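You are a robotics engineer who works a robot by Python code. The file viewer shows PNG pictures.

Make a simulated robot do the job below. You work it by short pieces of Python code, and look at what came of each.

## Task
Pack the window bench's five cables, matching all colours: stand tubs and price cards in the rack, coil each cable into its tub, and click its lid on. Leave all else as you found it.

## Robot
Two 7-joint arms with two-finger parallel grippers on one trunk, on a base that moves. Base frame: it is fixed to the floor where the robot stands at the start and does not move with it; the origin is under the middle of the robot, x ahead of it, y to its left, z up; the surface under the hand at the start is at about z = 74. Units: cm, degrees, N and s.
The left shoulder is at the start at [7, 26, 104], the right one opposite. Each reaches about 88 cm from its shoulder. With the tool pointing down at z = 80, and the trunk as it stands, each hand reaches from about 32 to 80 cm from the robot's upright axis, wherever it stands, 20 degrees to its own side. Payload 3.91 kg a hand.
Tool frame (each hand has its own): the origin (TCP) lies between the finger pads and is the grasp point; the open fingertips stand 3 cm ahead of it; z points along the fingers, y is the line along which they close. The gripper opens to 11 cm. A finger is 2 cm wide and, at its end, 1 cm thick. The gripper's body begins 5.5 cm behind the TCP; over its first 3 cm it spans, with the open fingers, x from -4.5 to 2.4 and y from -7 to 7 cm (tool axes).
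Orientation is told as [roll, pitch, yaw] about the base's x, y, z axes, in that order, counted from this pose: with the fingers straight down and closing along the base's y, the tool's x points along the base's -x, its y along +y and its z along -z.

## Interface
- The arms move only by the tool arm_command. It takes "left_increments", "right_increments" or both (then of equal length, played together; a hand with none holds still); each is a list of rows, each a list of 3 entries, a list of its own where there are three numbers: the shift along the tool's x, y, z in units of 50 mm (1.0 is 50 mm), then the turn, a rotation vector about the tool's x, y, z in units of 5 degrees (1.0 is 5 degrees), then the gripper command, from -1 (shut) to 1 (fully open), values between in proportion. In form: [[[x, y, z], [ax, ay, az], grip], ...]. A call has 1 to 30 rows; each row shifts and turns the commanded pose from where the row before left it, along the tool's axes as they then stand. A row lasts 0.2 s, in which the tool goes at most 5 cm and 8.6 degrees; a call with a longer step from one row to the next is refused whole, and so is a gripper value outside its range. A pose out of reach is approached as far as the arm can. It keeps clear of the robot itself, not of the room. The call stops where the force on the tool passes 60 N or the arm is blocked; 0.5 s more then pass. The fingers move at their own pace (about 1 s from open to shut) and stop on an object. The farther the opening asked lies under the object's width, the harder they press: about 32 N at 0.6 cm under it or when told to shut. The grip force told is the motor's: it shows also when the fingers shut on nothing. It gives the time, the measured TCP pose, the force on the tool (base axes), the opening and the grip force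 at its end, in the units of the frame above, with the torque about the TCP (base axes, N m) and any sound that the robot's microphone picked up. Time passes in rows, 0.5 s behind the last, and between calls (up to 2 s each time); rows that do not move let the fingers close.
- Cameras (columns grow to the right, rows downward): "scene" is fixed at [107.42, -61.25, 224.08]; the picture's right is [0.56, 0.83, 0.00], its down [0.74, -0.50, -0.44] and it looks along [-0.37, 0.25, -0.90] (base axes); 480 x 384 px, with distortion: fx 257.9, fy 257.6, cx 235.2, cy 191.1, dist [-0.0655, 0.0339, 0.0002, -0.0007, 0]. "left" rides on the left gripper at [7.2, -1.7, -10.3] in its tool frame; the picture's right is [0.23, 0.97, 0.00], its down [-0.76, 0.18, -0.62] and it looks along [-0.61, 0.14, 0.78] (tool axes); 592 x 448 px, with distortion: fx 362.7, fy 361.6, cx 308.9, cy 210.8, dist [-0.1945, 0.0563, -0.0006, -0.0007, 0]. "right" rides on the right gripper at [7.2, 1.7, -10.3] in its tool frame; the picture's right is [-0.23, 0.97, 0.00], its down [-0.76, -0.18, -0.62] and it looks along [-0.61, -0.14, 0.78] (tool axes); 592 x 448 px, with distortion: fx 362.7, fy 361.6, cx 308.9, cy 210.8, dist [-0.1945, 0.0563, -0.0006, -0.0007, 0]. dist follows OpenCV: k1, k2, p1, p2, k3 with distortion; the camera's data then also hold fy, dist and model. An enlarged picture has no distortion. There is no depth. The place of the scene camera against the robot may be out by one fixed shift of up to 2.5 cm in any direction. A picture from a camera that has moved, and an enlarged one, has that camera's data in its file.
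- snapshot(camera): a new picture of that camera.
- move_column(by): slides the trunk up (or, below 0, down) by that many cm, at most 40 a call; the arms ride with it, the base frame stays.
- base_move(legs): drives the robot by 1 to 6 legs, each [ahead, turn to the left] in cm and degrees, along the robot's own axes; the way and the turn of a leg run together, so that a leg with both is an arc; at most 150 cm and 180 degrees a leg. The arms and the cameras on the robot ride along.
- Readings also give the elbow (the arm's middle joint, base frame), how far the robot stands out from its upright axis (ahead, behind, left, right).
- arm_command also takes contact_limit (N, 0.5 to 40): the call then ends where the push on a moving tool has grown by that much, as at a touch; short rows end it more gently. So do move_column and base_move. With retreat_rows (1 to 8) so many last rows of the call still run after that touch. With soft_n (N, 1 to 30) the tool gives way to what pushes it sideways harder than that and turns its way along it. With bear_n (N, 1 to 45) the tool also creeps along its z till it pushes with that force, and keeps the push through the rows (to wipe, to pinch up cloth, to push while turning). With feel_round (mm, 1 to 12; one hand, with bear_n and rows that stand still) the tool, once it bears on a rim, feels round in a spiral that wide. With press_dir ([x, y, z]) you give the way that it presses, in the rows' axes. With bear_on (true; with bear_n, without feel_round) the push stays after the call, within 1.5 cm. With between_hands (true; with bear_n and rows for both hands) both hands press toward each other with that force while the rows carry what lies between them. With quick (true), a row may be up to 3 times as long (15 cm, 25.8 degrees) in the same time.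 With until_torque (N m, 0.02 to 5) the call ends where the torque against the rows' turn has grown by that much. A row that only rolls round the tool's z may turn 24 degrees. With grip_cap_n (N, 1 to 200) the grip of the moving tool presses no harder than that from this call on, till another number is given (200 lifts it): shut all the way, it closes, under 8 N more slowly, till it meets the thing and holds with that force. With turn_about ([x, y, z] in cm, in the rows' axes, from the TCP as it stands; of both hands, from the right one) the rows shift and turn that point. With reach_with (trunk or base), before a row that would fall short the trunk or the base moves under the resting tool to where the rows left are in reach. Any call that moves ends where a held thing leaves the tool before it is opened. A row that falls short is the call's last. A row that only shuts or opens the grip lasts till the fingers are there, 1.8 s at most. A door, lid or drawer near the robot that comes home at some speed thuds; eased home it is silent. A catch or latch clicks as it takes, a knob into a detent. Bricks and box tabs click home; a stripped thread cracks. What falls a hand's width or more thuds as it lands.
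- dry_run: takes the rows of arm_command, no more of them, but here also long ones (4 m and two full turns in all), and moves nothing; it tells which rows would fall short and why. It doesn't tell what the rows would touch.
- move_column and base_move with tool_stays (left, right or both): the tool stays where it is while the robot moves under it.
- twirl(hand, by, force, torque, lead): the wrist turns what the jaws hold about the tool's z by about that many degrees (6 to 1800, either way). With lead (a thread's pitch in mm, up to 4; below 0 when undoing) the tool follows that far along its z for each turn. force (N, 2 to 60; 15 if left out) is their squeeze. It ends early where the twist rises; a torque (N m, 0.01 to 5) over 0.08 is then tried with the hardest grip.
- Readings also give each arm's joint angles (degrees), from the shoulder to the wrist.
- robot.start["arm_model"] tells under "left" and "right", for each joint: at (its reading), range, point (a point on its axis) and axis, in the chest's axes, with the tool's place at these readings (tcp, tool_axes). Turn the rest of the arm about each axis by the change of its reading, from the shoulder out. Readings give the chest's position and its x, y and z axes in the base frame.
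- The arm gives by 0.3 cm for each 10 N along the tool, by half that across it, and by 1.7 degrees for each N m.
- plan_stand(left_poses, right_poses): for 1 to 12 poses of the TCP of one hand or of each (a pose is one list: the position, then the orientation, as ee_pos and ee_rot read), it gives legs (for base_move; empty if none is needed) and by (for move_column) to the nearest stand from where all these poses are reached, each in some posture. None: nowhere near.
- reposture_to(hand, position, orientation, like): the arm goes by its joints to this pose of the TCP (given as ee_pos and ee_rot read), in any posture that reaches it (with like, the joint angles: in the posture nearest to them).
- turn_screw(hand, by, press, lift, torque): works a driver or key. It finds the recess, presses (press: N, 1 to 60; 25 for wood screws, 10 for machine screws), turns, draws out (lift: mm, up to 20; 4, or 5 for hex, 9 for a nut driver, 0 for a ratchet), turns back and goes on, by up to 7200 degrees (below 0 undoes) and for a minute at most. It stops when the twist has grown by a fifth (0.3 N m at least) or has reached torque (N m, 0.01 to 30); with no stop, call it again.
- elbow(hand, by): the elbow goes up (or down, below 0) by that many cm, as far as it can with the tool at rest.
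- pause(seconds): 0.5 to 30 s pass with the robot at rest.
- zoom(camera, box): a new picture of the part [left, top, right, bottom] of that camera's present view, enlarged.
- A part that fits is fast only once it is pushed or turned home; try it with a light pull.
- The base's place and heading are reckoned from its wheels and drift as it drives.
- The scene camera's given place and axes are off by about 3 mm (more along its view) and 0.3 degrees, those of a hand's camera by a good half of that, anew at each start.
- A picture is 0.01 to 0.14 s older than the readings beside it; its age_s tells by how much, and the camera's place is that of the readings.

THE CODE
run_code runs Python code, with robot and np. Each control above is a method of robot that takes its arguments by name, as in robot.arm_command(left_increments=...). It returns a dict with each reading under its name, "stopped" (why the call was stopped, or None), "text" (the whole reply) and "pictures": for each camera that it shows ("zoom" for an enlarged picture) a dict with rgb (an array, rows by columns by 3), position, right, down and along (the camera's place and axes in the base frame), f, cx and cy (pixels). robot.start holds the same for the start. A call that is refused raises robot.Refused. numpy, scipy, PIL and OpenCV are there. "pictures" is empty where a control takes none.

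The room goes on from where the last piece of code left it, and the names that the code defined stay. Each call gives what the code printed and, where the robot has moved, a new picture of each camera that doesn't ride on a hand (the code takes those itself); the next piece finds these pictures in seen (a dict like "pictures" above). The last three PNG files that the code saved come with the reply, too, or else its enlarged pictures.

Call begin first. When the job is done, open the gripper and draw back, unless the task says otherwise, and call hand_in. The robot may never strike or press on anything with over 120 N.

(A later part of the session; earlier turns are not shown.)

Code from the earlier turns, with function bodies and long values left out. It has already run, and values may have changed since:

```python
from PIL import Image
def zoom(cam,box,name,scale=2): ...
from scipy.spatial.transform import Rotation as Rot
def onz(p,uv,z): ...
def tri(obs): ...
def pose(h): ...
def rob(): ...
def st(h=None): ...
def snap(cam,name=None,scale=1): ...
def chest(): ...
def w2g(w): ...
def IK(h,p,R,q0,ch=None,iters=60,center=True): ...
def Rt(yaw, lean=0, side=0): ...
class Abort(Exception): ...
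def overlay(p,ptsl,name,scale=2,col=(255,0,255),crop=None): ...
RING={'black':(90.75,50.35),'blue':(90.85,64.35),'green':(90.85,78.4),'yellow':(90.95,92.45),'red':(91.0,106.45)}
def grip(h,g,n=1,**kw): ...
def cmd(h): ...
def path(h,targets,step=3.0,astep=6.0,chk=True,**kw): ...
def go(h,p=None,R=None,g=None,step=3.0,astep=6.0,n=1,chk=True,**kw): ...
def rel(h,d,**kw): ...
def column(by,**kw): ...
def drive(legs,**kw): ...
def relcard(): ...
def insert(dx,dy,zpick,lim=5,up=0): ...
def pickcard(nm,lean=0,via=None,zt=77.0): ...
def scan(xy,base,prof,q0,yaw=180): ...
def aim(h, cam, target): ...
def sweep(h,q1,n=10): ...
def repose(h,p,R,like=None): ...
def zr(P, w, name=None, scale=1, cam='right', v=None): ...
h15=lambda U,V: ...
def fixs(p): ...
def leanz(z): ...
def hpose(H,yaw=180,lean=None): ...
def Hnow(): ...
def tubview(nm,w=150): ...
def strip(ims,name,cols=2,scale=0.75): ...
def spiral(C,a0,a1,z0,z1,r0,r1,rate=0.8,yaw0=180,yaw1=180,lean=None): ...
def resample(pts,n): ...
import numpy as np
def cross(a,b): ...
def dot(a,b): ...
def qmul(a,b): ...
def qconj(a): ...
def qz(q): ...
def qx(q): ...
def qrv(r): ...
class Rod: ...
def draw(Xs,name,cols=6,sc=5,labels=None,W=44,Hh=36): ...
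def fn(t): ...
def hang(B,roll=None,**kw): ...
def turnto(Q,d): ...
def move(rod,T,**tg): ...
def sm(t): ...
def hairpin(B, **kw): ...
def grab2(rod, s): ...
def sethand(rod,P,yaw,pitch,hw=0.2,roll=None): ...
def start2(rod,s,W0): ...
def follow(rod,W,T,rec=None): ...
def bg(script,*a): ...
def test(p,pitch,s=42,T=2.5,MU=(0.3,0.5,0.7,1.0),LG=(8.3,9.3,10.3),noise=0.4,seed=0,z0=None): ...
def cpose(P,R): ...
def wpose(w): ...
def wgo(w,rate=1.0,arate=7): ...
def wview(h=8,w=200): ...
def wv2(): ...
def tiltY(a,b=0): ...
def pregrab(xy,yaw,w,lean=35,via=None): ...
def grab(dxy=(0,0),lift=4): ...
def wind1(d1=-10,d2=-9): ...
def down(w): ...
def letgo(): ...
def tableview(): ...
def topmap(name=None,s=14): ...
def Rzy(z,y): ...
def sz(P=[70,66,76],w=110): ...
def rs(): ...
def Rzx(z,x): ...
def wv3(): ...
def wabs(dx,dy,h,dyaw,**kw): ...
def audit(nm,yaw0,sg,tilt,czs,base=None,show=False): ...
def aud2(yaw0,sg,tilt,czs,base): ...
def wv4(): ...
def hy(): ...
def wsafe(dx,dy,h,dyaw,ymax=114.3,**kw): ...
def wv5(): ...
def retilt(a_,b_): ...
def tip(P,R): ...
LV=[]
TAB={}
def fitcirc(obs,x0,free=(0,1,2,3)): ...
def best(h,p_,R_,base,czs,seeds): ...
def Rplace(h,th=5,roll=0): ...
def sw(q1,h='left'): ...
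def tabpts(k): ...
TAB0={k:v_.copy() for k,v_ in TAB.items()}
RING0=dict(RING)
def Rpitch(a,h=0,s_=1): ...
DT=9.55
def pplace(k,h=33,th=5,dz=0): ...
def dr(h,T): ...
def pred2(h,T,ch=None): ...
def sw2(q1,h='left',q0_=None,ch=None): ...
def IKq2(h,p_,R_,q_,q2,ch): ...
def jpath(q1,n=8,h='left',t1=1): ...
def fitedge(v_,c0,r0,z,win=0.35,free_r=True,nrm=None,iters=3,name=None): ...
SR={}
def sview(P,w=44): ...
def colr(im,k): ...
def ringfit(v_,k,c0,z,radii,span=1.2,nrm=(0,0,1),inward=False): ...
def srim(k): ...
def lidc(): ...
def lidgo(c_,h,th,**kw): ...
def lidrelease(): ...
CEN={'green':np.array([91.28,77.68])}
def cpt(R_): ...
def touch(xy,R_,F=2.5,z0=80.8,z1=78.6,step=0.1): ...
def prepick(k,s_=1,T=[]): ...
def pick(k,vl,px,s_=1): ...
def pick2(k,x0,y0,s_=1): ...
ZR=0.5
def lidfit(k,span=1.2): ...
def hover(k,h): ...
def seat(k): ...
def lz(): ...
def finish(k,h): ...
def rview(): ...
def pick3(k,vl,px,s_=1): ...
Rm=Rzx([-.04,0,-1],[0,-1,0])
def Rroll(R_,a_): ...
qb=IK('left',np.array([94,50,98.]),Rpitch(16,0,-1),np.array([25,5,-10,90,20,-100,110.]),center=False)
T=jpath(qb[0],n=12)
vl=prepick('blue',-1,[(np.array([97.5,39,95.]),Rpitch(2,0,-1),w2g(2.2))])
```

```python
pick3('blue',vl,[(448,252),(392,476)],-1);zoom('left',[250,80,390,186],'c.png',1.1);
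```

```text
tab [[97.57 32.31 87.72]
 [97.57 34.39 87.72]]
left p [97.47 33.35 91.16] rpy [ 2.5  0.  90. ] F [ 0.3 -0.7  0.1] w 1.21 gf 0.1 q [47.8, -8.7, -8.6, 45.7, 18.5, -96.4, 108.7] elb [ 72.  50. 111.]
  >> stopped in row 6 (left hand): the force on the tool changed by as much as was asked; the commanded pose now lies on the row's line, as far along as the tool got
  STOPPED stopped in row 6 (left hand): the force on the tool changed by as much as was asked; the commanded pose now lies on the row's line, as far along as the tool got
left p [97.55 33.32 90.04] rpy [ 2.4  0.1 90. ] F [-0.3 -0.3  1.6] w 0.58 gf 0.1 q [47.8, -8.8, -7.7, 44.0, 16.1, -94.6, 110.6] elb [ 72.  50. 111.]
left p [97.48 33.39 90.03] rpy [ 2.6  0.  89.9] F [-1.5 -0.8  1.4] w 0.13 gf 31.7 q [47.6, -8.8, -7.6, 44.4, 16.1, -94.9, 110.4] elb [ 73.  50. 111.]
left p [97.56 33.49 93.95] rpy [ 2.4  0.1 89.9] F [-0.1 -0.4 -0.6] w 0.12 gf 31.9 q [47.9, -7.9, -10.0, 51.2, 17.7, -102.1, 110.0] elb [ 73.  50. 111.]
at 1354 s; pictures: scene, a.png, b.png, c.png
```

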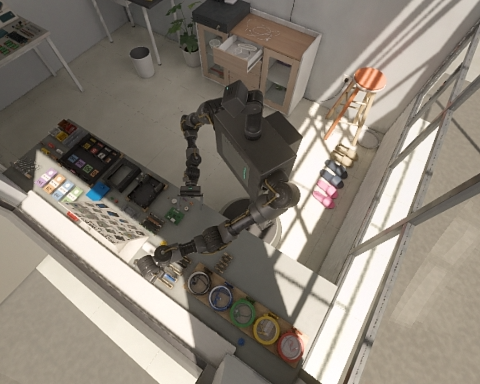

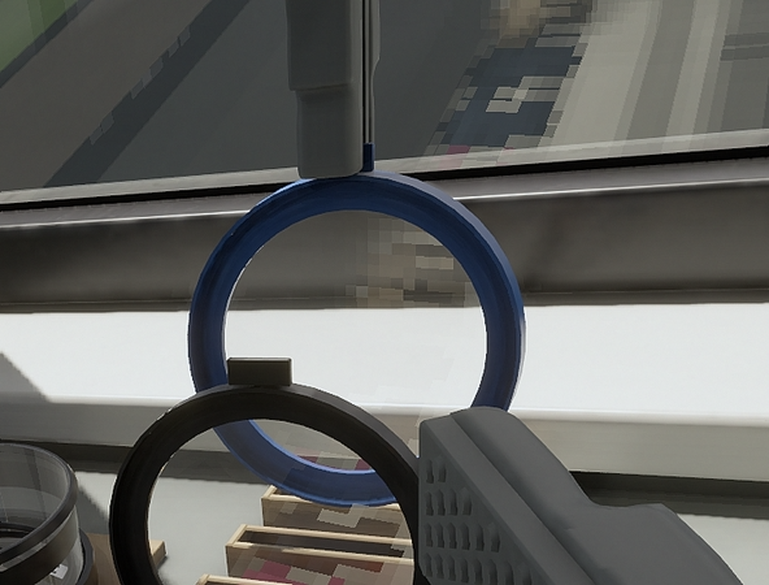

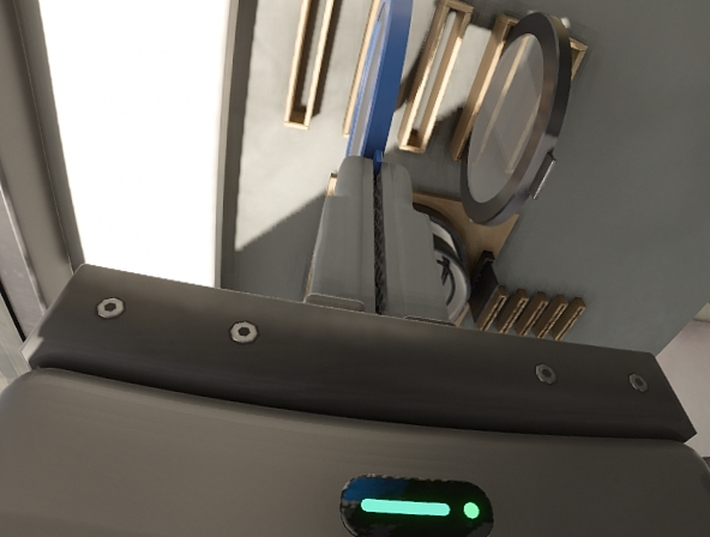

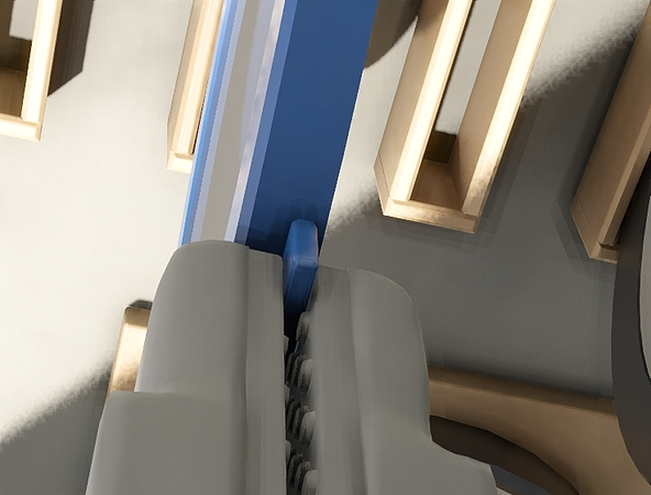

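```python
column(6);T=[(np.array([97,46,102.]),Rpitch(14,0,-1),-1),(np.array([91,57,105.]),Rpitch(40,0,-1),-1)];print(dr('left',T))
path('left',T,step=1.4,astep=4);st('left')
ch=chest();pq,Rq=pplace('blue',-28,14,13)
qg,e=IKq2('left',pq,Rq,[-27,18,12,100,-13,10,105],18,ch);print(np.round(qg),e);sw2(qg);T=jpath(qg);print(dr('left',T+[(*pplace('blue',-33.5,4,0),-1)]))
```

```text
(7, 'every row is in reach')
left p [ 90.92  57.01 105.25] rpy [-40.3  -0.3  90.1] F [ 0.4  0.1 -0.2] w 0.12 gf 32.0 q [12.0, 34.2, -28.8, 124.2, 17.5, -95.1, 132.4] elb [ 65.  82. 109.]
[-33.  18.  14. 112. -11.  -3. 112.] 1.0048591735576162e-15
  tcp [ 91.  57. 105.] lid c [97. 57. 98.] lid zmin 92.6 Xmax 102 hand zmin 105.3 elb [ 65.  82. 109.]
  tcp [ 92.  57. 104.] lid c [98. 56. 97.] lid zmin 92.0 Xmax 103 hand zmin 103.1 elb [ 62.  83. 107.]
  tcp [ 92.  57. 102.] lid c [99. 56. 96.] lid zmin 91.5 Xmax 104 hand zmin 101.0 elb [ 59.  83. 106.]
  tcp [ 92.  58. 101.] lid c [99. 56. 95.] lid zmin 91.1 Xmax 105 hand zmin 98.9 elb [ 56.  84. 106.]
  tcp [ 91.  59. 100.] lid c [99. 56. 95.] lid zmin 90.8 Xmax 105 hand zmin 96.9 elb [ 52.  84. 105.]
  tcp [90. 61. 98.] lid c [98. 58. 94.] lid zmin 90.6 Xmax 104 hand zmin 95.1 elb [ 49.  85. 105.]
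  tcp [88. 63. 97.] lid c [96. 59. 94.] lid zmin 90.6 Xmax 102 hand zmin 93.5 elb [ 45.  86. 106.]
  tcp [86. 65. 97.] lid c [94. 61. 94.] lid zmin 90.9 Xmax 100 hand zmin 92.2 elb [ 41.  86. 107.]
  tcp [83. 68. 96.] lid c [91. 64. 94.] lid zmin 91.6 Xmax 97 hand zmin 91.4 elb [ 38.  87. 108.]
(12, 'every row is in reach')
at 1360 s; pictures: scene
```

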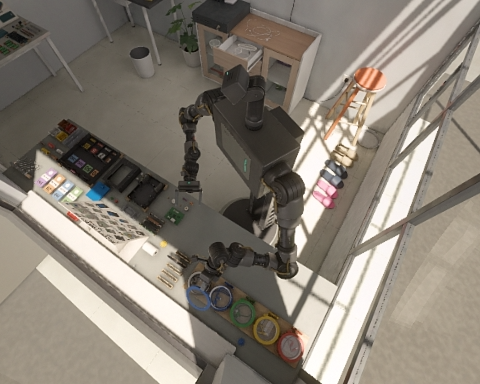

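```python
path('left',T,step=1.5,astep=5,chk=False);st('left')
po,Ro=aim('right',np.array([68,20,98.]),[86,66,80]);go('right',po,Ro,step=2.5)
hover('blue',-33.5)
```

```text
left p [82.63 67.94 96.29] rpy [-76.3  -0.2  62.1] F [ 0.4  0.7 -0.2] w 0.12 gf 32.4 q [-34.5, 35.2, -6.5, 112.5, 15.5, -3.2, 119.3] elb [ 44.  94. 112.]
left p [83.04 68.7  83.24] rpy [-86.   -0.2  56.5] F [-0.   0.4  0. ] w 0.12 gf 31.9 q [-20.5, 26.3, -11.6, 72.1, 13.1, 35.9, 118.5] elb [ 47.  87. 106.]
lid [91.24 64.68] r 5.14 sc 0.77 z 83.12 tub-lid [-0.45  0.29]
lid [90.81 65.01] r 5.15 sc 0.80 z 81.30 tub-lid [-0.02 -0.04]
left p [82.52 69.13 81.43] rpy [-85.9  -0.2  56.5] F [-0.2 -1.2 -0.5] w 0.12 gf 32.0 q [-18.9, 25.0, -11.8, 66.7, 12.8, 39.7, 118.2] elb [ 47.  86. 106.]
at 1371 s; pictures: scene, a.png, b.png, c.png
```

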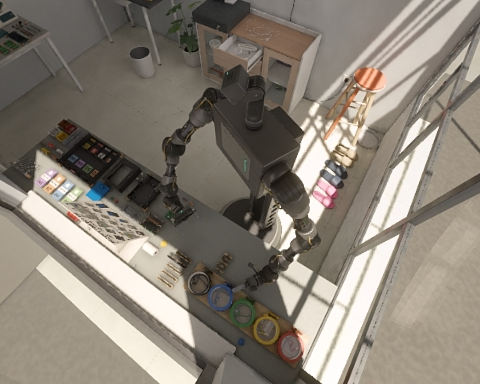

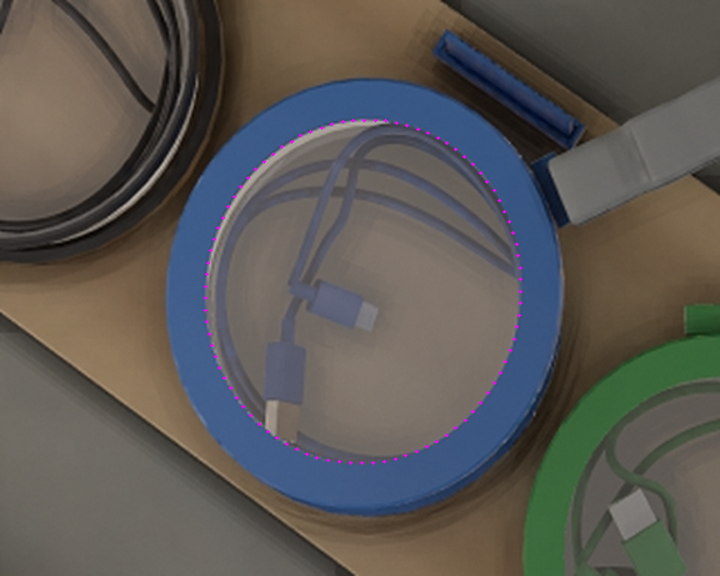

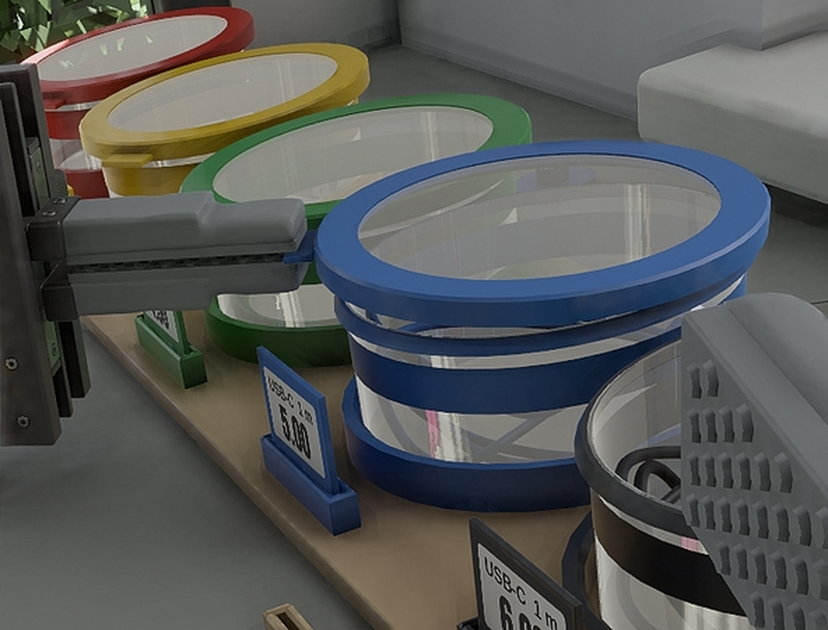

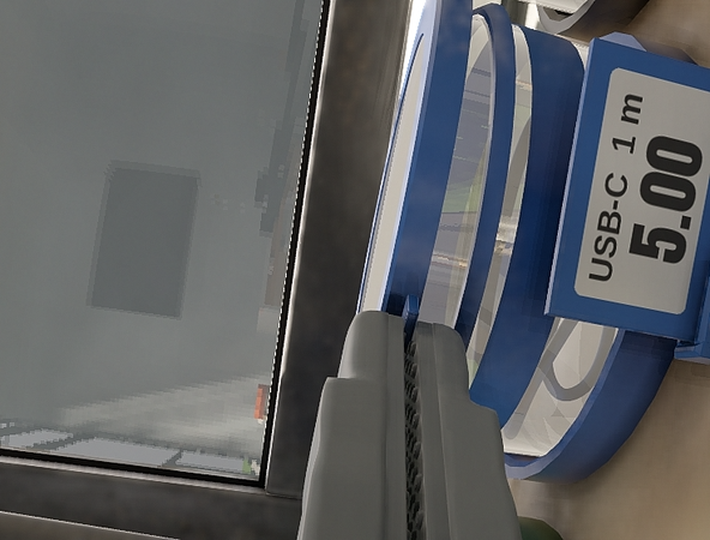

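```python
seat('blue')
```

```text
>> heard: snap | stopped in row 18 (left hand): the force on the tool changed by as much as was asked; the commanded pose now lies on the row's line, as far along as the tool got
  STOPPED stopped in row 18 (left hand): the force on the tool changed by as much as was asked; the commanded pose now lies on the row's line, as far along as the tool got
left p [82.55 69.2  80.07] rpy [-86.1   0.   56.6] F [-0.8 -0.   1.3] w 0.14 gf 32.0 q [-16.6, 23.7, -12.0, 61.3, 12.3, 43.3, 117.8] elb [ 48.  84. 105.]
centre [90.5  63.95 79.42]
lid [90.78 64.96] r 5.16 sc 0.74 z 79.97 tub-lid [0.01 0.01]
at 1376 s; pictures: scene, a.png, b.png, c.png
```

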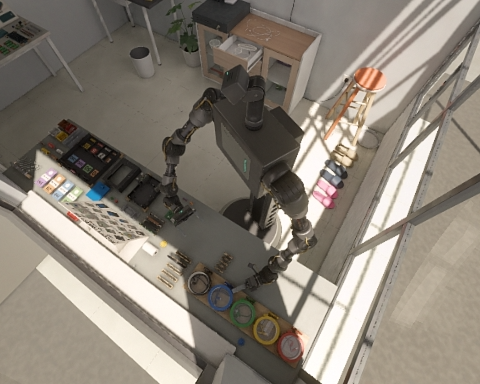

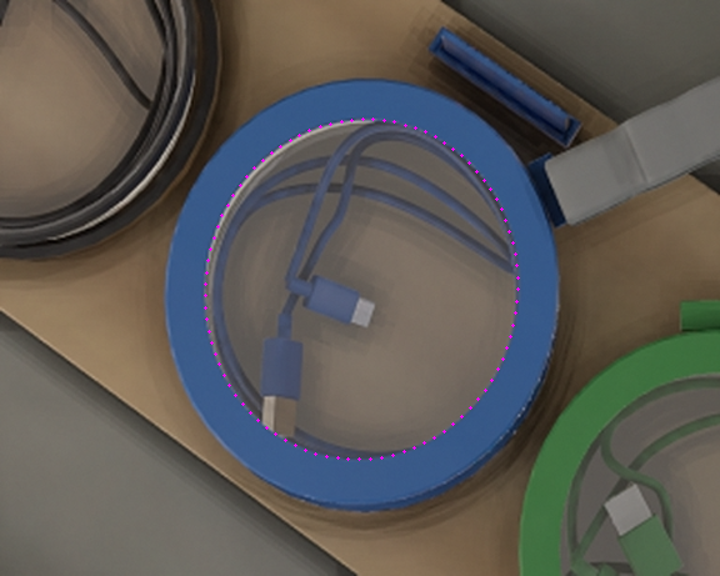

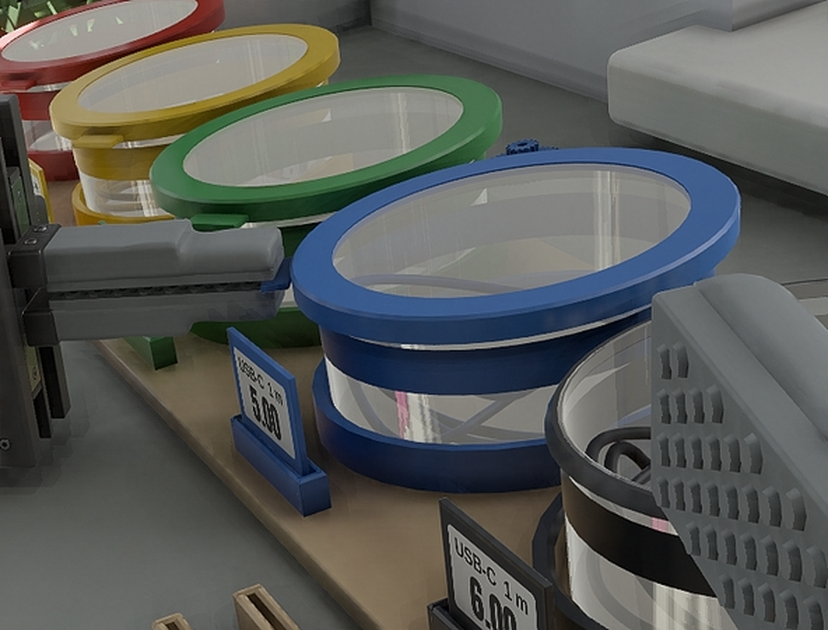

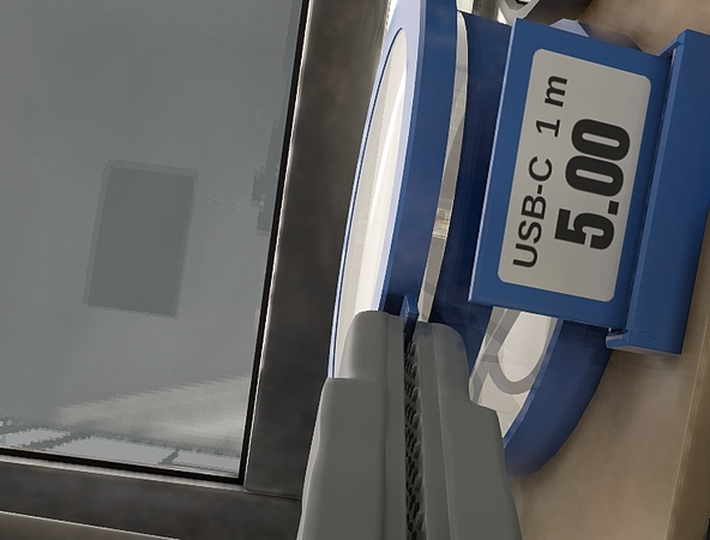

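```python
CEN['blue']=np.array([90.8,63.75]);finish('blue',-33.5)
```

```text
(7, 'every row is in reach')
left p [89.66 64.4  86.87] rpy [-41.9  -0.1  65.2] F [-1.  -0.4 -0.2] w 0.02 gf 23.0 q [-9.7, 37.5, -12.4, 100.5, -14.9, -39.8, 137.4] elb [ 56.  89. 109.]
  >> stopped in row 11 (left hand): the force on the tool changed by as much as was asked; the commanded pose now lies on the row's line, as far along as the tool got
  STOPPED stopped in row 11 (left hand): the force on the tool changed by as much as was asked; the commanded pose now lies on the row's line, as far along as the tool got
touch [90.8 63.8] limit 2.5 z 80.13 F [ 0.7 -0.6  1.3]
  >> stopped in row 19 (left hand): the force on the tool changed by as much as was asked; the commanded pose now lies on the row's line, as far along as the tool got
  STOPPED stopped in row 19 (left hand): the force on the tool changed by as much as was asked; the commanded pose now lies on the row's line, as far along as the tool got
touch [90.8 63.8] limit 25 z 80.15 F [0.1 0.8 7.8]
  >> stopped in row 3 (left hand): the force on the tool changed by as much as was asked; the commanded pose now lies on the row's line, as far along as the tool got
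  STOPPED stopped in row 3 (left hand): the force on the tool changed by as much as was asked; the commanded pose now lies on the row's line, as far along as the tool got
touch [90.8 63.8] limit 2.5 z 80.09 F [0.  0.  0.3]
at 1399 s; pictures: scene, a.png, b.png
```

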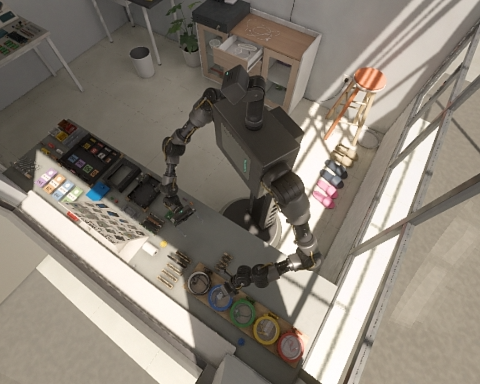

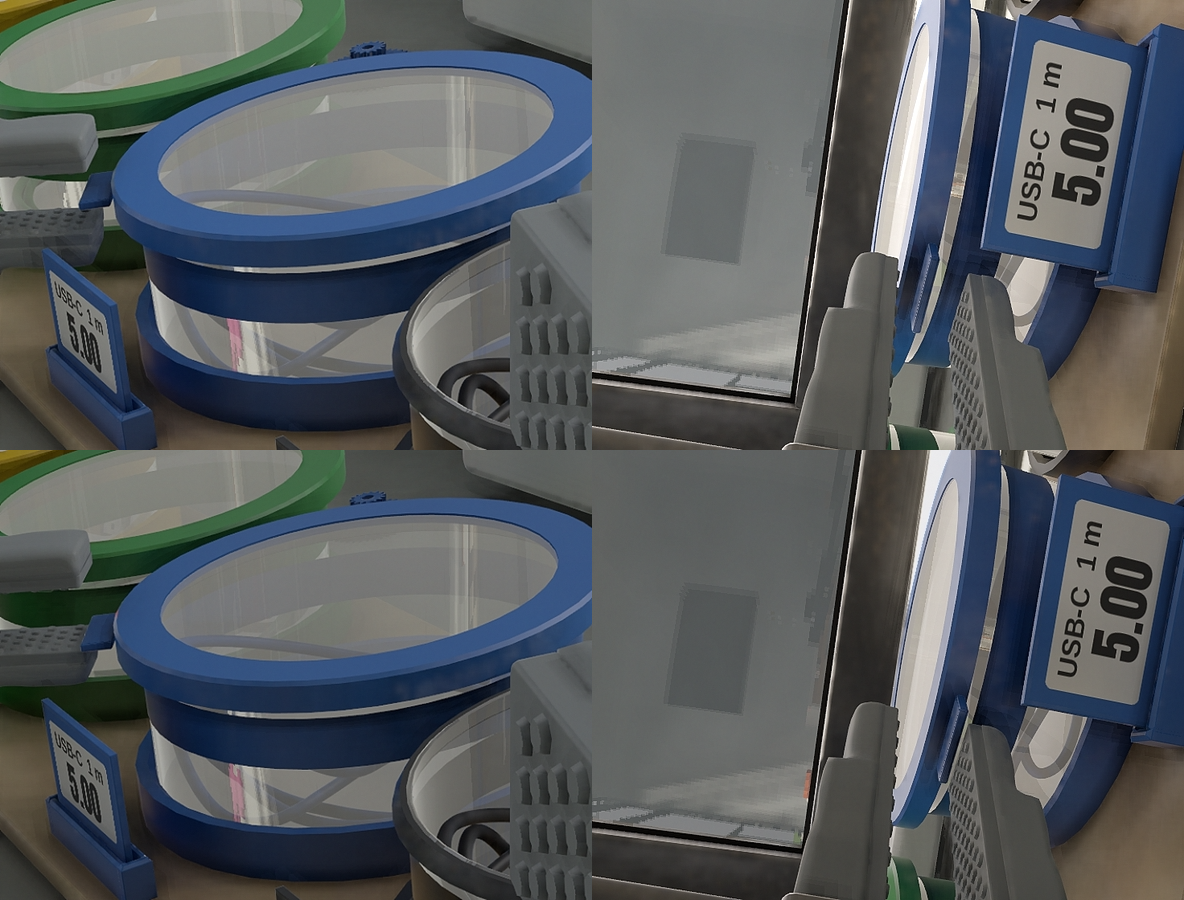

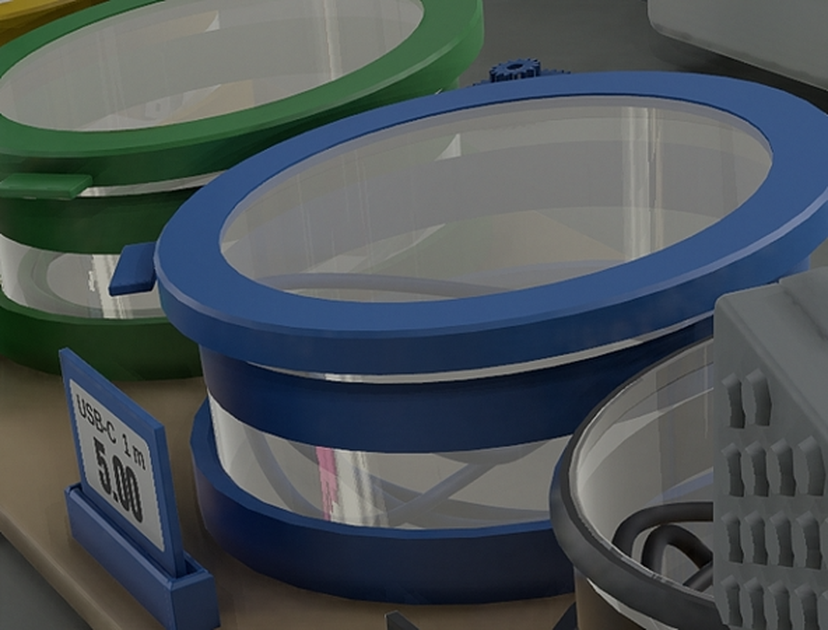

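```python
base=tuple(rob());Rp=Rzx([-.04,0,-1],[0,1,0])
for cz in(116,122,128):
    print(cz,'pick',best('right',TAB['black']+[0,0,2.0],Rp,base,(cz,),[[50,0,-10,50,0,-90,95]]),'| lift',best('right',TAB['black']+[0,0,6.5],Rp,base,(cz,),[[50,0,-10,50,0,-90,95]]),'| place',best('right',*pplace('black',33.5,4),base,(cz,),[[5,10,-30,90,20,-10,95]]))
po,Ro=aim('left',np.array([74,86,100.]),[87,48,81]);print(po,dr('left',[(np.array([86,68,96.]),Rpitch(62,-35,-1),1),(po,Ro,1)]));pred2('left',[(np.array([86,68,96.]),Rpitch(62,-35,-1),1),(po,Ro,1)]);st('right')
```

```text
116 pick none | lift none | place m22 cz116 [20, -1, -56, 85, -5, -10, 107] elb[41, 18, 81]
122 pick none | lift none | place m20 cz122 [19, -3, -56, 73, -5, 1, 104] elb[40, 19, 87]
128 pick none | lift none | place m17 cz128 [19, -6, -55, 58, -5, 13, 101] elb[41, 21, 93]
[74.71745107 76.01433311 92.21593162] (15, 'every row is in reach')
   [-30.  43.  -0. 113.  -6. -16. 130.] 0.0 31 [ 49.  96. 114.]
   [-25.  46.   6.  70. -60.  59. 172.] 0.1 0 [ 52.  96. 114.]
right p [69.19 30.74 91.33] rpy [-174.    88.1   79.6] F [ 0.3 -0.7 -0.2] w 10.97 gf 0.1 q [38.0, 19.5, -86.5, 60.9, -15.2, 54.6, -152.3] elb [ 42.   3. 111.]
at 1399 s; pictures: scene
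```

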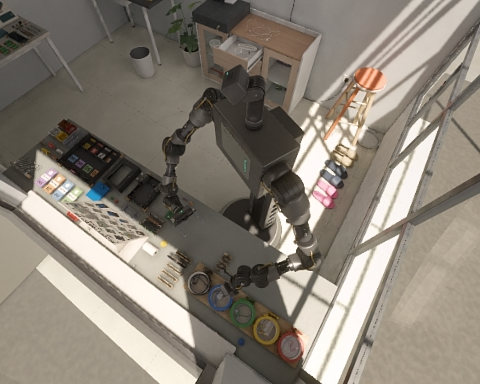

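```python
go('left',[88,60,100],Rpitch(60,-35,-1),1,step=2)
go('right',[64,14,103],Rt(195,75),step=2)
st();drive([[0,22]]);st()
base=tuple(rob())
for cz in(130,138):
    print(cz,'pick',best('right',TAB['black']+[0,0,2.0],Rp,base,(cz,),[[50,0,-10,50,0,-90,95]]),'| lift',best('right',TAB['black']+[0,0,6.5],Rp,base,(cz,),[[50,0,-10,50,0,-90,95]]),'| place',best('right',*pplace('black',33.5,4),base,(cz,),[[5,10,-30,90,20,-10,95]]))
pq,Rq=np.array([84,28,101.]),Rpitch(22)
qb=IK('right',pq,Rq,np.array([25,0,-15,90,15,-95,90.]),center=False);print(np.round(qb[0]),qb[1:]);sw2(qb[0],'right')
```

```text
left p [ 88.14  60.18 100.11] rpy [-60.    0.3  54.8] F [-0.9 -0.1 -0.9] w 11.0 gf 0.1 q [-16.2, 40.6, -5.9, 120.0, -12.2, -34.2, 133.5] elb [ 54.  92. 111.]
right p [ 63.88  14.11 103.18] rpy [   0.    74.6 -165.1] F [-0.3  0.3  1.4] w 10.97 gf 0.1 q [11.7, 50.5, -62.0, 122.3, 15.9, -18.7, -144.9] elb [ 21.  -7. 114.]
robot [ 30.42  47.85 -24.9 ] chest z 139.58 t 1403.8
robot [30.99 47.13 -2.3 ] None
left p [ 78.76  81.62 100.  ] rpy [-60.    0.1  77.6] F [-0.1 -0.9 -0.6] w 11.0 gf 0.0 q [-16.3, 40.6, -5.8, 119.9, -12.2, -34.0, 133.5] elb [ 34.  98. 111.]
right p [ 74.2   29.47 103.2 ] rpy [ 1.000e-01  7.480e+01 -1.422e+02] F [ 0.8  0.7 -0.2] w 10.97 gf 0.1 q [11.6, 50.5, -62.0, 122.4, 16.0, -18.6, -145.0] elb [ 42.  -7. 114.]
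robot [30.99 47.13 -2.3 ] chest z 139.59 t 1405.8
130 pick m 2 cz130 [36, -6, -22, 74, 22, -113, 88] elb[61, 25, 101] | lift none | place m30 cz130 [5, 7, -40, 75, 3, 11, 100] elb[43, 18, 93]
138 pick m14 cz138 [33, -9, -18, 63, 21, -99, 87] elb[60, 27, 108] | lift m 8 cz138 [34, -7, -21, 70, 24, -107, 86] elb[61, 26, 109] | place m23 cz138 [10, 0, -37, 49, 0, 29, 96] elb[46, 22, 101]
[  18.    5.  -22.  108.   16. -102.   95.] (np.float64(2.2748467065386707e-14), np.float64(12.702137276960727))
  tcp [ 74.  30. 103.] lid c [ 81.  35. 101.] lid zmin 94.5 Xmax 87 hand zmin 100.2 elb [ 42.  -6. 114.]
  tcp [ 78.  29. 103.] lid c [ 86.  34. 100.] lid zmin 94.5 Xmax 93 hand zmin 100.1 elb [ 44.  -4. 112.]
  tcp [ 82.  28. 104.] lid c [ 90.  32. 100.] lid zmin 95.9 Xmax 97 hand zmin 99.3 elb [ 45.  -1. 110.]
  tcp [ 84.  28. 104.] lid c [93. 29. 99.] lid zmin 96.0 Xmax 99 hand zmin 100.2 elb [ 46.   2. 108.]
  tcp [ 86.  27. 103.] lid c [94. 27. 98.] lid zmin 93.4 Xmax 100 hand zmin 100.7 elb [ 47.   5. 107.]
  tcp [ 87.  26. 103.] lid c [94. 26. 97.] lid zmin 90.7 Xmax 101 hand zmin 101.0 elb [ 48.   9. 106.]
  tcp [ 87.  26. 102.] lid c [93. 26. 95.] lid zmin 88.9 Xmax 99 hand zmin 101.6 elb [ 49.  12. 105.]
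  tcp [ 86.  27. 102.] lid c [91. 26. 94.] lid zmin 87.4 Xmax 96 hand zmin 102.8 elb [ 50.  16. 105.]
  tcp [ 84.  28. 101.] lid c [88. 28. 92.] lid zmin 85.9 Xmax 91 hand zmin 103.7 elb [ 51.  19. 104.]
at 1406 s; pictures: scene
```

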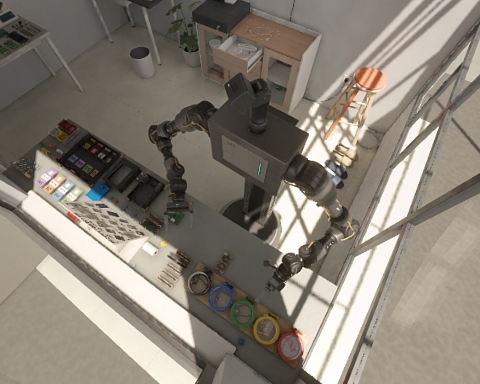

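```python
repose('right',pq,Rq,like=qb[0])
po,Ro=aim('left',np.array([76,80,102.]),[87,44,82])
ql=IK('left',po,Ro,np.array([0,30,0,100,-20,0,40.]));print(np.round(po),np.round(ql[0]),ql[1:]);sw2(ql[0],'left')
```

```text
right p [ 83.92  28.08 100.91] rpy [ 22.    0.3 -89.6] F [ 0.6  0.3 -0.3] w 10.97 gf 0.1 q [18.0, 4.8, -23.2, 107.6, 18.3, -102.2, 93.4] elb [ 51.  19. 105.]
[76. 70. 94.] [ 13.  32. -12.  64. -77.  31. 172.] (np.float64(0.16560478306679488), np.float64(0.0))
  tcp [ 79.  82. 100.] lid c [87. 80. 95.] lid zmin 91.5 Xmax 93 hand zmin 97.3 elb [ 35.  98. 111.]
  tcp [80. 80. 97.] lid c [87. 77. 92.] lid zmin 88.4 Xmax 93 hand zmin 94.4 elb [ 36.  97. 110.]
  tcp [80. 78. 95.] lid c [87. 74. 90.] lid zmin 85.4 Xmax 93 hand zmin 91.8 elb [ 38.  97. 110.]
  tcp [80. 77. 93.] lid c [86. 71. 88.] lid zmin 82.9 Xmax 92 hand zmin 89.7 elb [ 40.  96. 109.]
  tcp [80. 75. 91.] lid c [85. 69. 86.] lid zmin 81.3 Xmax 90 hand zmin 88.2 elb [ 42.  95. 109.]
  tcp [79. 73. 90.] lid c [83. 66. 86.] lid zmin 80.5 Xmax 87 hand zmin 87.7 elb [ 44.  95. 109.]
  tcp [78. 72. 91.] lid c [81. 64. 87.] lid zmin 81.2 Xmax 85 hand zmin 88.1 elb [ 46.  94. 108.]
  tcp [77. 71. 92.] lid c [79. 62. 89.] lid zmin 83.3 Xmax 82 hand zmin 88.8 elb [ 48.  93. 109.]
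  tcp [76. 70. 94.] lid c [78. 61. 93.] lid zmin 86.4 Xmax 80 hand zmin 89.7 elb [ 50.  92. 109.]
at 1411 s; pictures: scene
```

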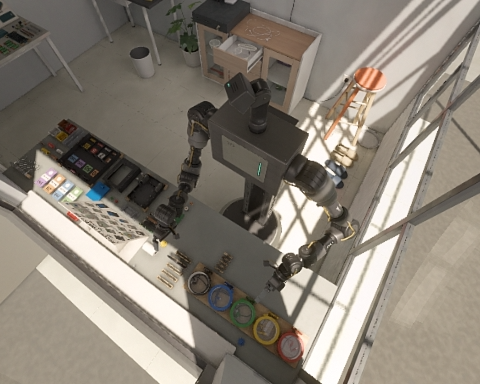

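```python
h_='right';TK=TAB0['black']+[-0.1,-0.3,-0.1]
go(h_,TK+[0,0,8.5],Rzx([0.02,0,-1],[0,1,0]),w2g(3),step=1.5,n=3);st(h_)
v1=zr(TK,200,cam=h_);overlay(v1,[np.array([TK+[0,y_,0] for y_ in np.linspace(-1.1,1.1,8)])],'a.png',scale=1.5)
go(h_,TK+[0,-4,6.0],Rzx([0.0,0,-1],[0,1,0]),step=1,n=3);st(h_)
v2=zr(TK,200,cam=h_);overlay(v2,[np.array([TK+[0,y_,0] for y_ in np.linspace(-1.1,1.1,8)])],'b.png',scale=1.5);
```

```text
right p [89.41 33.68 96.37] rpy [  1.1  -0.2 -90.2] F [ 0.2 -0.3  0. ] w 5.9 gf 0.1 q [32.9, -6.9, -19.9, 72.6, 17.4, -105.5, 91.8] elb [ 60.  26. 110.]
right p [89.34 29.53 93.6 ] rpy [  0.   -0.2 -90.1] F [0.3 0.3 0.3] w 3.04 gf 0.0 q [31.5, -5.0, -15.1, 70.5, 16.4, -102.6, 87.5] elb [ 59.  24. 109.]
at 1415 s; pictures: scene, a.png, b.png
```

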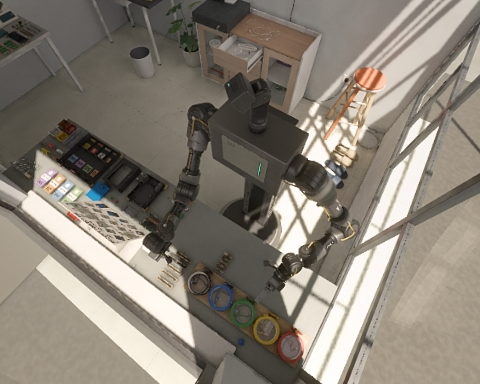

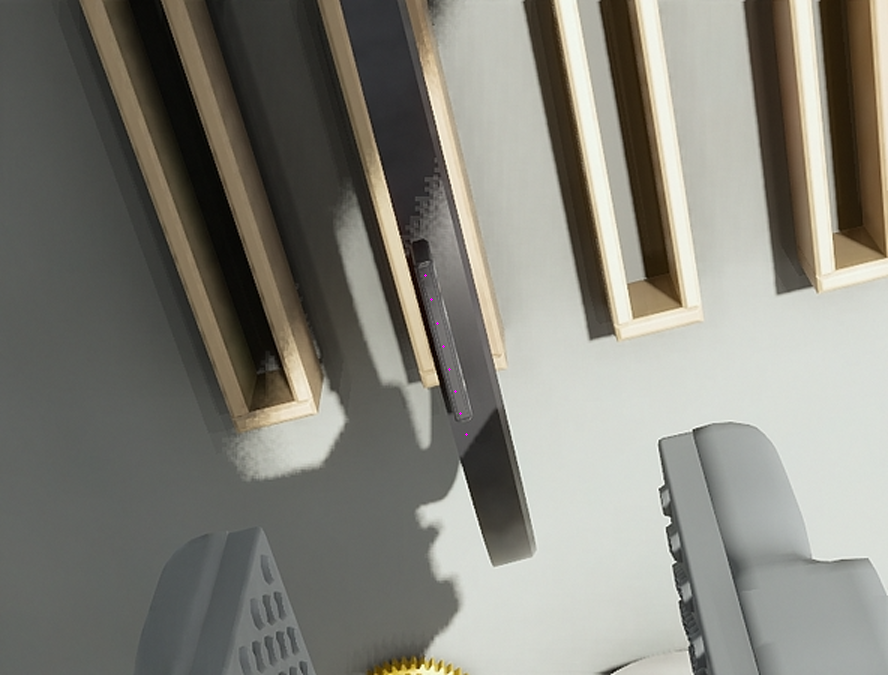

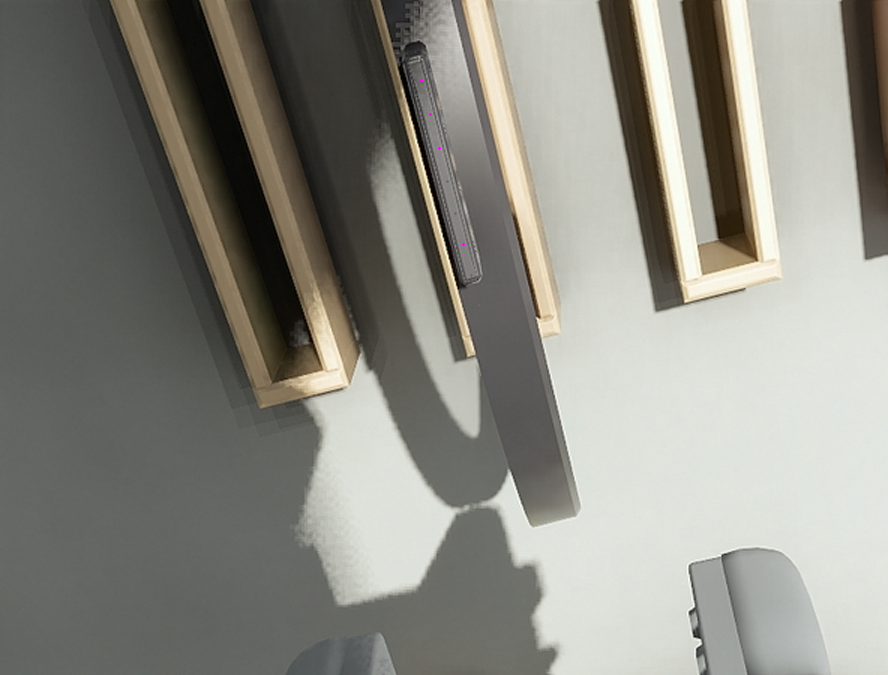

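```python
o=[tri([(v1,np.array(a_)/1.5),(v2,np.array(b_)/1.5)]) for a_,b_ in[((423,263),(415,58)),((463,419),(472,281))]];print(o)
TK=(o[0][0]+o[1][0])/2;print(TK)
go(h_,[TK[0]-0.03,TK[1],TK[2]+5],Rp,w2g(2.2),step=0.8);go(h_,[TK[0]-0.03,TK[1],TK[2]+3.65],Rp,step=0.5,n=4);st(h_)
v1=zr(TK,160,cam=h_);pl,Rl=pose(h_);overlay(v1,[np.array([TK+[0,y_,0] for y_ in np.linspace(-1.1,1.1,8)]),np.array([pl+Rl@[x_,y_,3.15] for x_ in(-1,0,1) for y_ in(-1.1,1.1)])],'a.png',scale=1.5);
```

```text
[(array([89.33747018, 35.03059625, 87.96746705]), [0.5134705630987051, 0.6020076665825542]), (array([89.33311025, 32.91805525, 87.96579021]), [0.5364920407865418, 0.6067630840296425])]
[89.33529021 33.97432575 87.96662863]
right p [89.33 34.05 91.59] rpy [ -2.4   0.  -90.3] F [0.4 0.2 1.2] w 2.24 gf 0.1 q [33.5, -9.1, -17.0, 61.8, 17.4, -99.1, 89.9] elb [ 60.  27. 110.]
at 1418 s; pictures: scene, a.png
```

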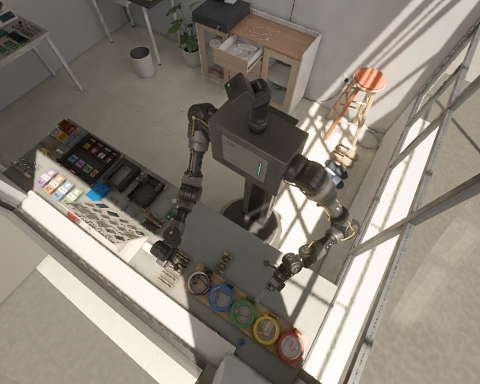

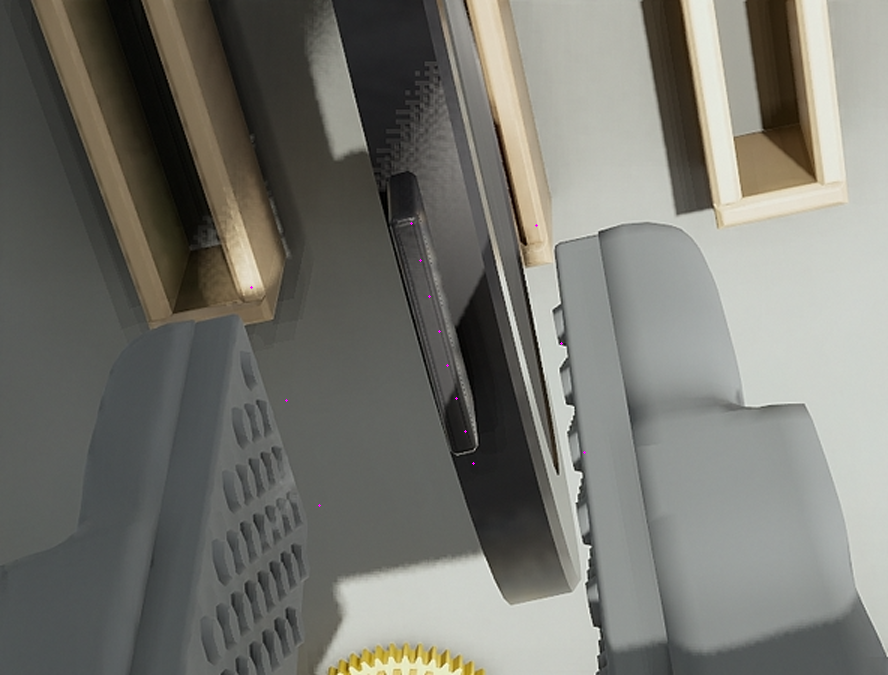

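```python
go(h_,[TK[0]-0.1,TK[1]+0.04,91.5],Rp,w2g(1.2),n=4);go(h_,[TK[0]-0.1,TK[1]+0.04,90.8],Rp,step=0.25,n=3,contact_limit=2.5);grip(h_,w2g(0.68),n=2)
r=rel(h_,[-0.04,0,-1.0],step=0.12,contact_limit=2.5);st(h_)
if not r['stopped'] or pose(h_)[0][2]>90.6: raise Abort('touch not as expected')
rel(h_,[0,0,0.05]);grip(h_,-1,n=2,grip_cap_n=32);st(h_)
r=rel(h_,[0.1,0,4],step=0.5,contact_limit=6);st(h_)
snap(h_,'a.png',1.2);zoom(h_,[230,80,370,186],'b.png',1.1);
```

```text
>> stopped in row 9 (right hand): the force on the tool changed by as much as was asked; the commanded pose now lies on the row's line, as far along as the tool got
  STOPPED stopped in row 9 (right hand): the force on the tool changed by as much as was asked; the commanded pose now lies on the row's line, as far along as the tool got
right p [89.27 34.11 90.06] rpy [ -2.2  -0.5 -90.3] F [-0.7 -0.3  0.4] w 0.68 gf 0.1 q [33.3, -9.5, -16.8, 59.0, 17.4, -96.0, 89.9] elb [ 60.  28. 110.]
right p [89.26 34.06 90.11] rpy [ -2.6  -0.2 -90.2] F [-0.3 -0.3  0.1] w 0.14 gf 31.7 q [33.3, -9.6, -16.2, 59.0, 17.2, -96.3, 89.5] elb [ 60.  28. 110.]
right p [89.3  34.02 94.07] rpy [ -2.4  -0.1 -90.3] F [ 0.1 -0.7 -0.2] w 0.13 gf 32.5 q [34.0, -8.5, -18.5, 65.7, 18.4, -103.4, 89.9] elb [ 60.  27. 110.]
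at 1427 s; pictures: scene, a.png, b.png
```

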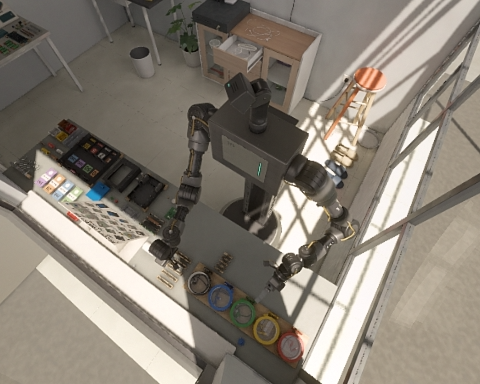

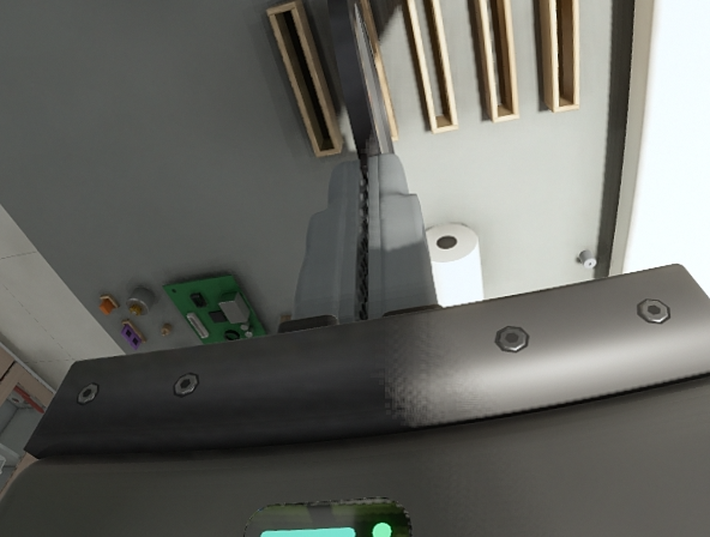

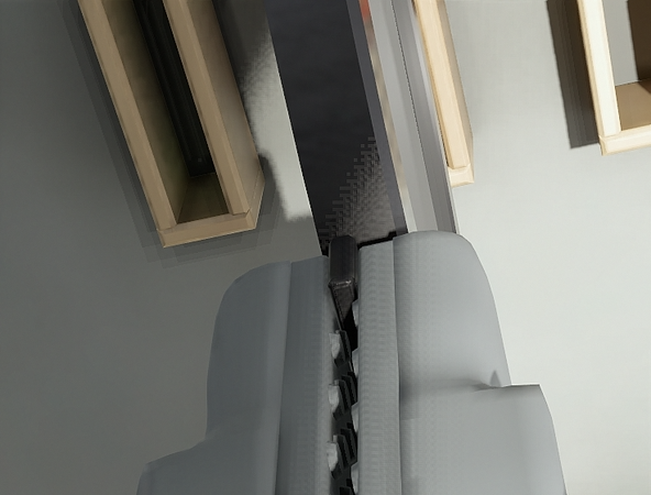

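```python
RING['black']=RING0['black'];CEN['black']=np.array(RING0['black'])
T=[(np.array([89,34,98.]),Rpitch(14),-1),(np.array([88,37,101.]),Rpitch(40,8),-1)];print(dr(h_,T))
path(h_,T,step=1.3,astep=4);st(h_)
ch=chest();pq,Rq=pplace('black',30,12,10)
qg,e=IKq2(h_,pq,Rq,[0,8,-35,90,3,0,100],8,ch);print(np.round(qg),e);sw2(qg,h_);T=jpath(qg,h=h_);print(dr(h_,T+[(*pplace('black',33.5,4,0),-1)]))
```

```text
(7, 'every row is in reach')
right p [ 87.75  36.94 100.9 ] rpy [ 40.3   0.  -82.1] F [-0.6  0.3 -1. ] w 0.13 gf 32.4 q [18.7, 3.4, -36.7, 102.6, 23.0, -78.8, 94.9] elb [ 51.  20. 104.]
[  5.   8. -44.  86.   9.  -8. 100.] 5.379492331761074e-16
  tcp [ 88.  37. 101.] lid c [94. 38. 94.] lid zmin 88.3 Xmax 99 hand zmin 101.1 elb [ 51.  20. 105.]
  tcp [ 88.  38. 100.] lid c [95. 39. 93.] lid zmin 88.0 Xmax 100 hand zmin 99.0 elb [ 50.  20. 104.]
  tcp [89. 39. 98.] lid c [96. 40. 92.] lid zmin 87.8 Xmax 101 hand zmin 97.1 elb [ 49.  20. 104.]
  tcp [89. 40. 97.] lid c [96. 41. 92.] lid zmin 87.6 Xmax 102 hand zmin 95.3 elb [ 48.  19. 103.]
  tcp [88. 41. 96.] lid c [96. 43. 91.] lid zmin 87.6 Xmax 102 hand zmin 93.5 elb [ 47.  19. 103.]
  tcp [87. 42. 95.] lid c [96. 45. 91.] lid zmin 87.7 Xmax 102 hand zmin 91.9 elb [ 46.  19. 103.]
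  tcp [86. 43. 94.] lid c [94. 47. 91.] lid zmin 87.9 Xmax 101 hand zmin 90.3 elb [ 45.  19. 103.]
  tcp [85. 44. 93.] lid c [93. 49. 91.] lid zmin 88.2 Xmax 99 hand zmin 88.9 elb [ 43.  18. 102.]
  tcp [83. 46. 93.] lid c [91. 50. 91.] lid zmin 88.6 Xmax 97 hand zmin 87.6 elb [ 42.  18. 102.]
(11, 'every row is in reach')
at 1430 s; pictures: scene
```

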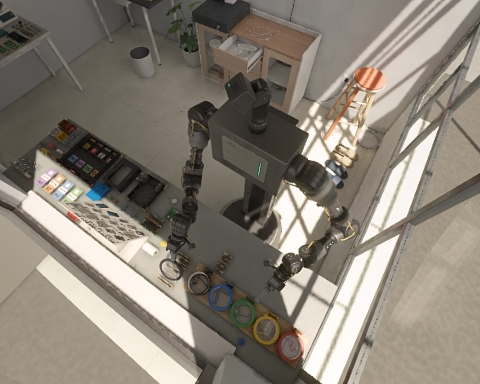

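```python
old=SR['black'].copy();o=ringfit(sview([*old,79.3]),'black',old,79.3,(5.78,),span=0.3);print(o[:3],old);SR['black']=o[0]
def lidc():
    p_,R_=cmd(h_);return p_+DT*R_[:,2]
def lidgo(c_,h,th,**kw):
    R_=Rplace(h,th);return go(h_,np.array(c_)-DT*R_[:,2],R_,**kw)
def lidfit(k,span=1.2):
    p_,R_=pose(h_);n_=R_[:,1]*np.sign(R_[2,1]);c_=p_+DT*R_[:,2]+0.55*n_
    v_=sview([*SR[k],c_[2]]);o=ringfit(v_,k,SR[k],c_[2]-ZR,(5.13,),span=span,nrm=n_)
    print('lid',np.round(o[0],2),'r %.2f sc %.2f'%o[1:3],'z %.2f'%c_[2],'tub-lid',np.round(SR[k]-o[0],2));return Rot.from_euler('z',-2.2,degrees=True).apply([*(SR[k]-o[0]),0])[:2],o[3]
path(h_,T,step=1.5,astep=5,chk=False);st(h_)
lidgo([*CEN['black'],82.7],33.5,4,step=0.9,astep=2.5,n=3);st(h_)
d_,im=lidfit('black');Image.fromarray(im).resize((864,691)).save('a.png');snap(h_,'b.png',1.3);
```

```text
(array([91.56310065, 50.98587694]), np.float64(5.801971856815815), np.float64(0.6819875373129756)) [91.56187602 50.99344076]
right p [82.64 45.5  92.51] rpy [ 77.9   0.2 -59.8] F [ 0.1 -0.1  0.7] w 0.13 gf 31.9 q [5.1, 8.2, -43.3, 86.8, 8.4, -8.6, 100.6] elb [ 42.  17. 102.]
right p [82.99 45.15 83.43] rpy [ 86.1   0.4 -56.2] F [-0.4  0.4  0.1] w 0.13 gf 32.1 q [10.0, 2.7, -42.8, 54.0, 6.1, 25.7, 102.1] elb [ 46.  21. 103.]
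lid [91.34 51.01] r 5.16 sc 0.71 z 83.33 tub-lid [ 0.22 -0.02]
at 1436 s; pictures: scene, a.png, b.png
```

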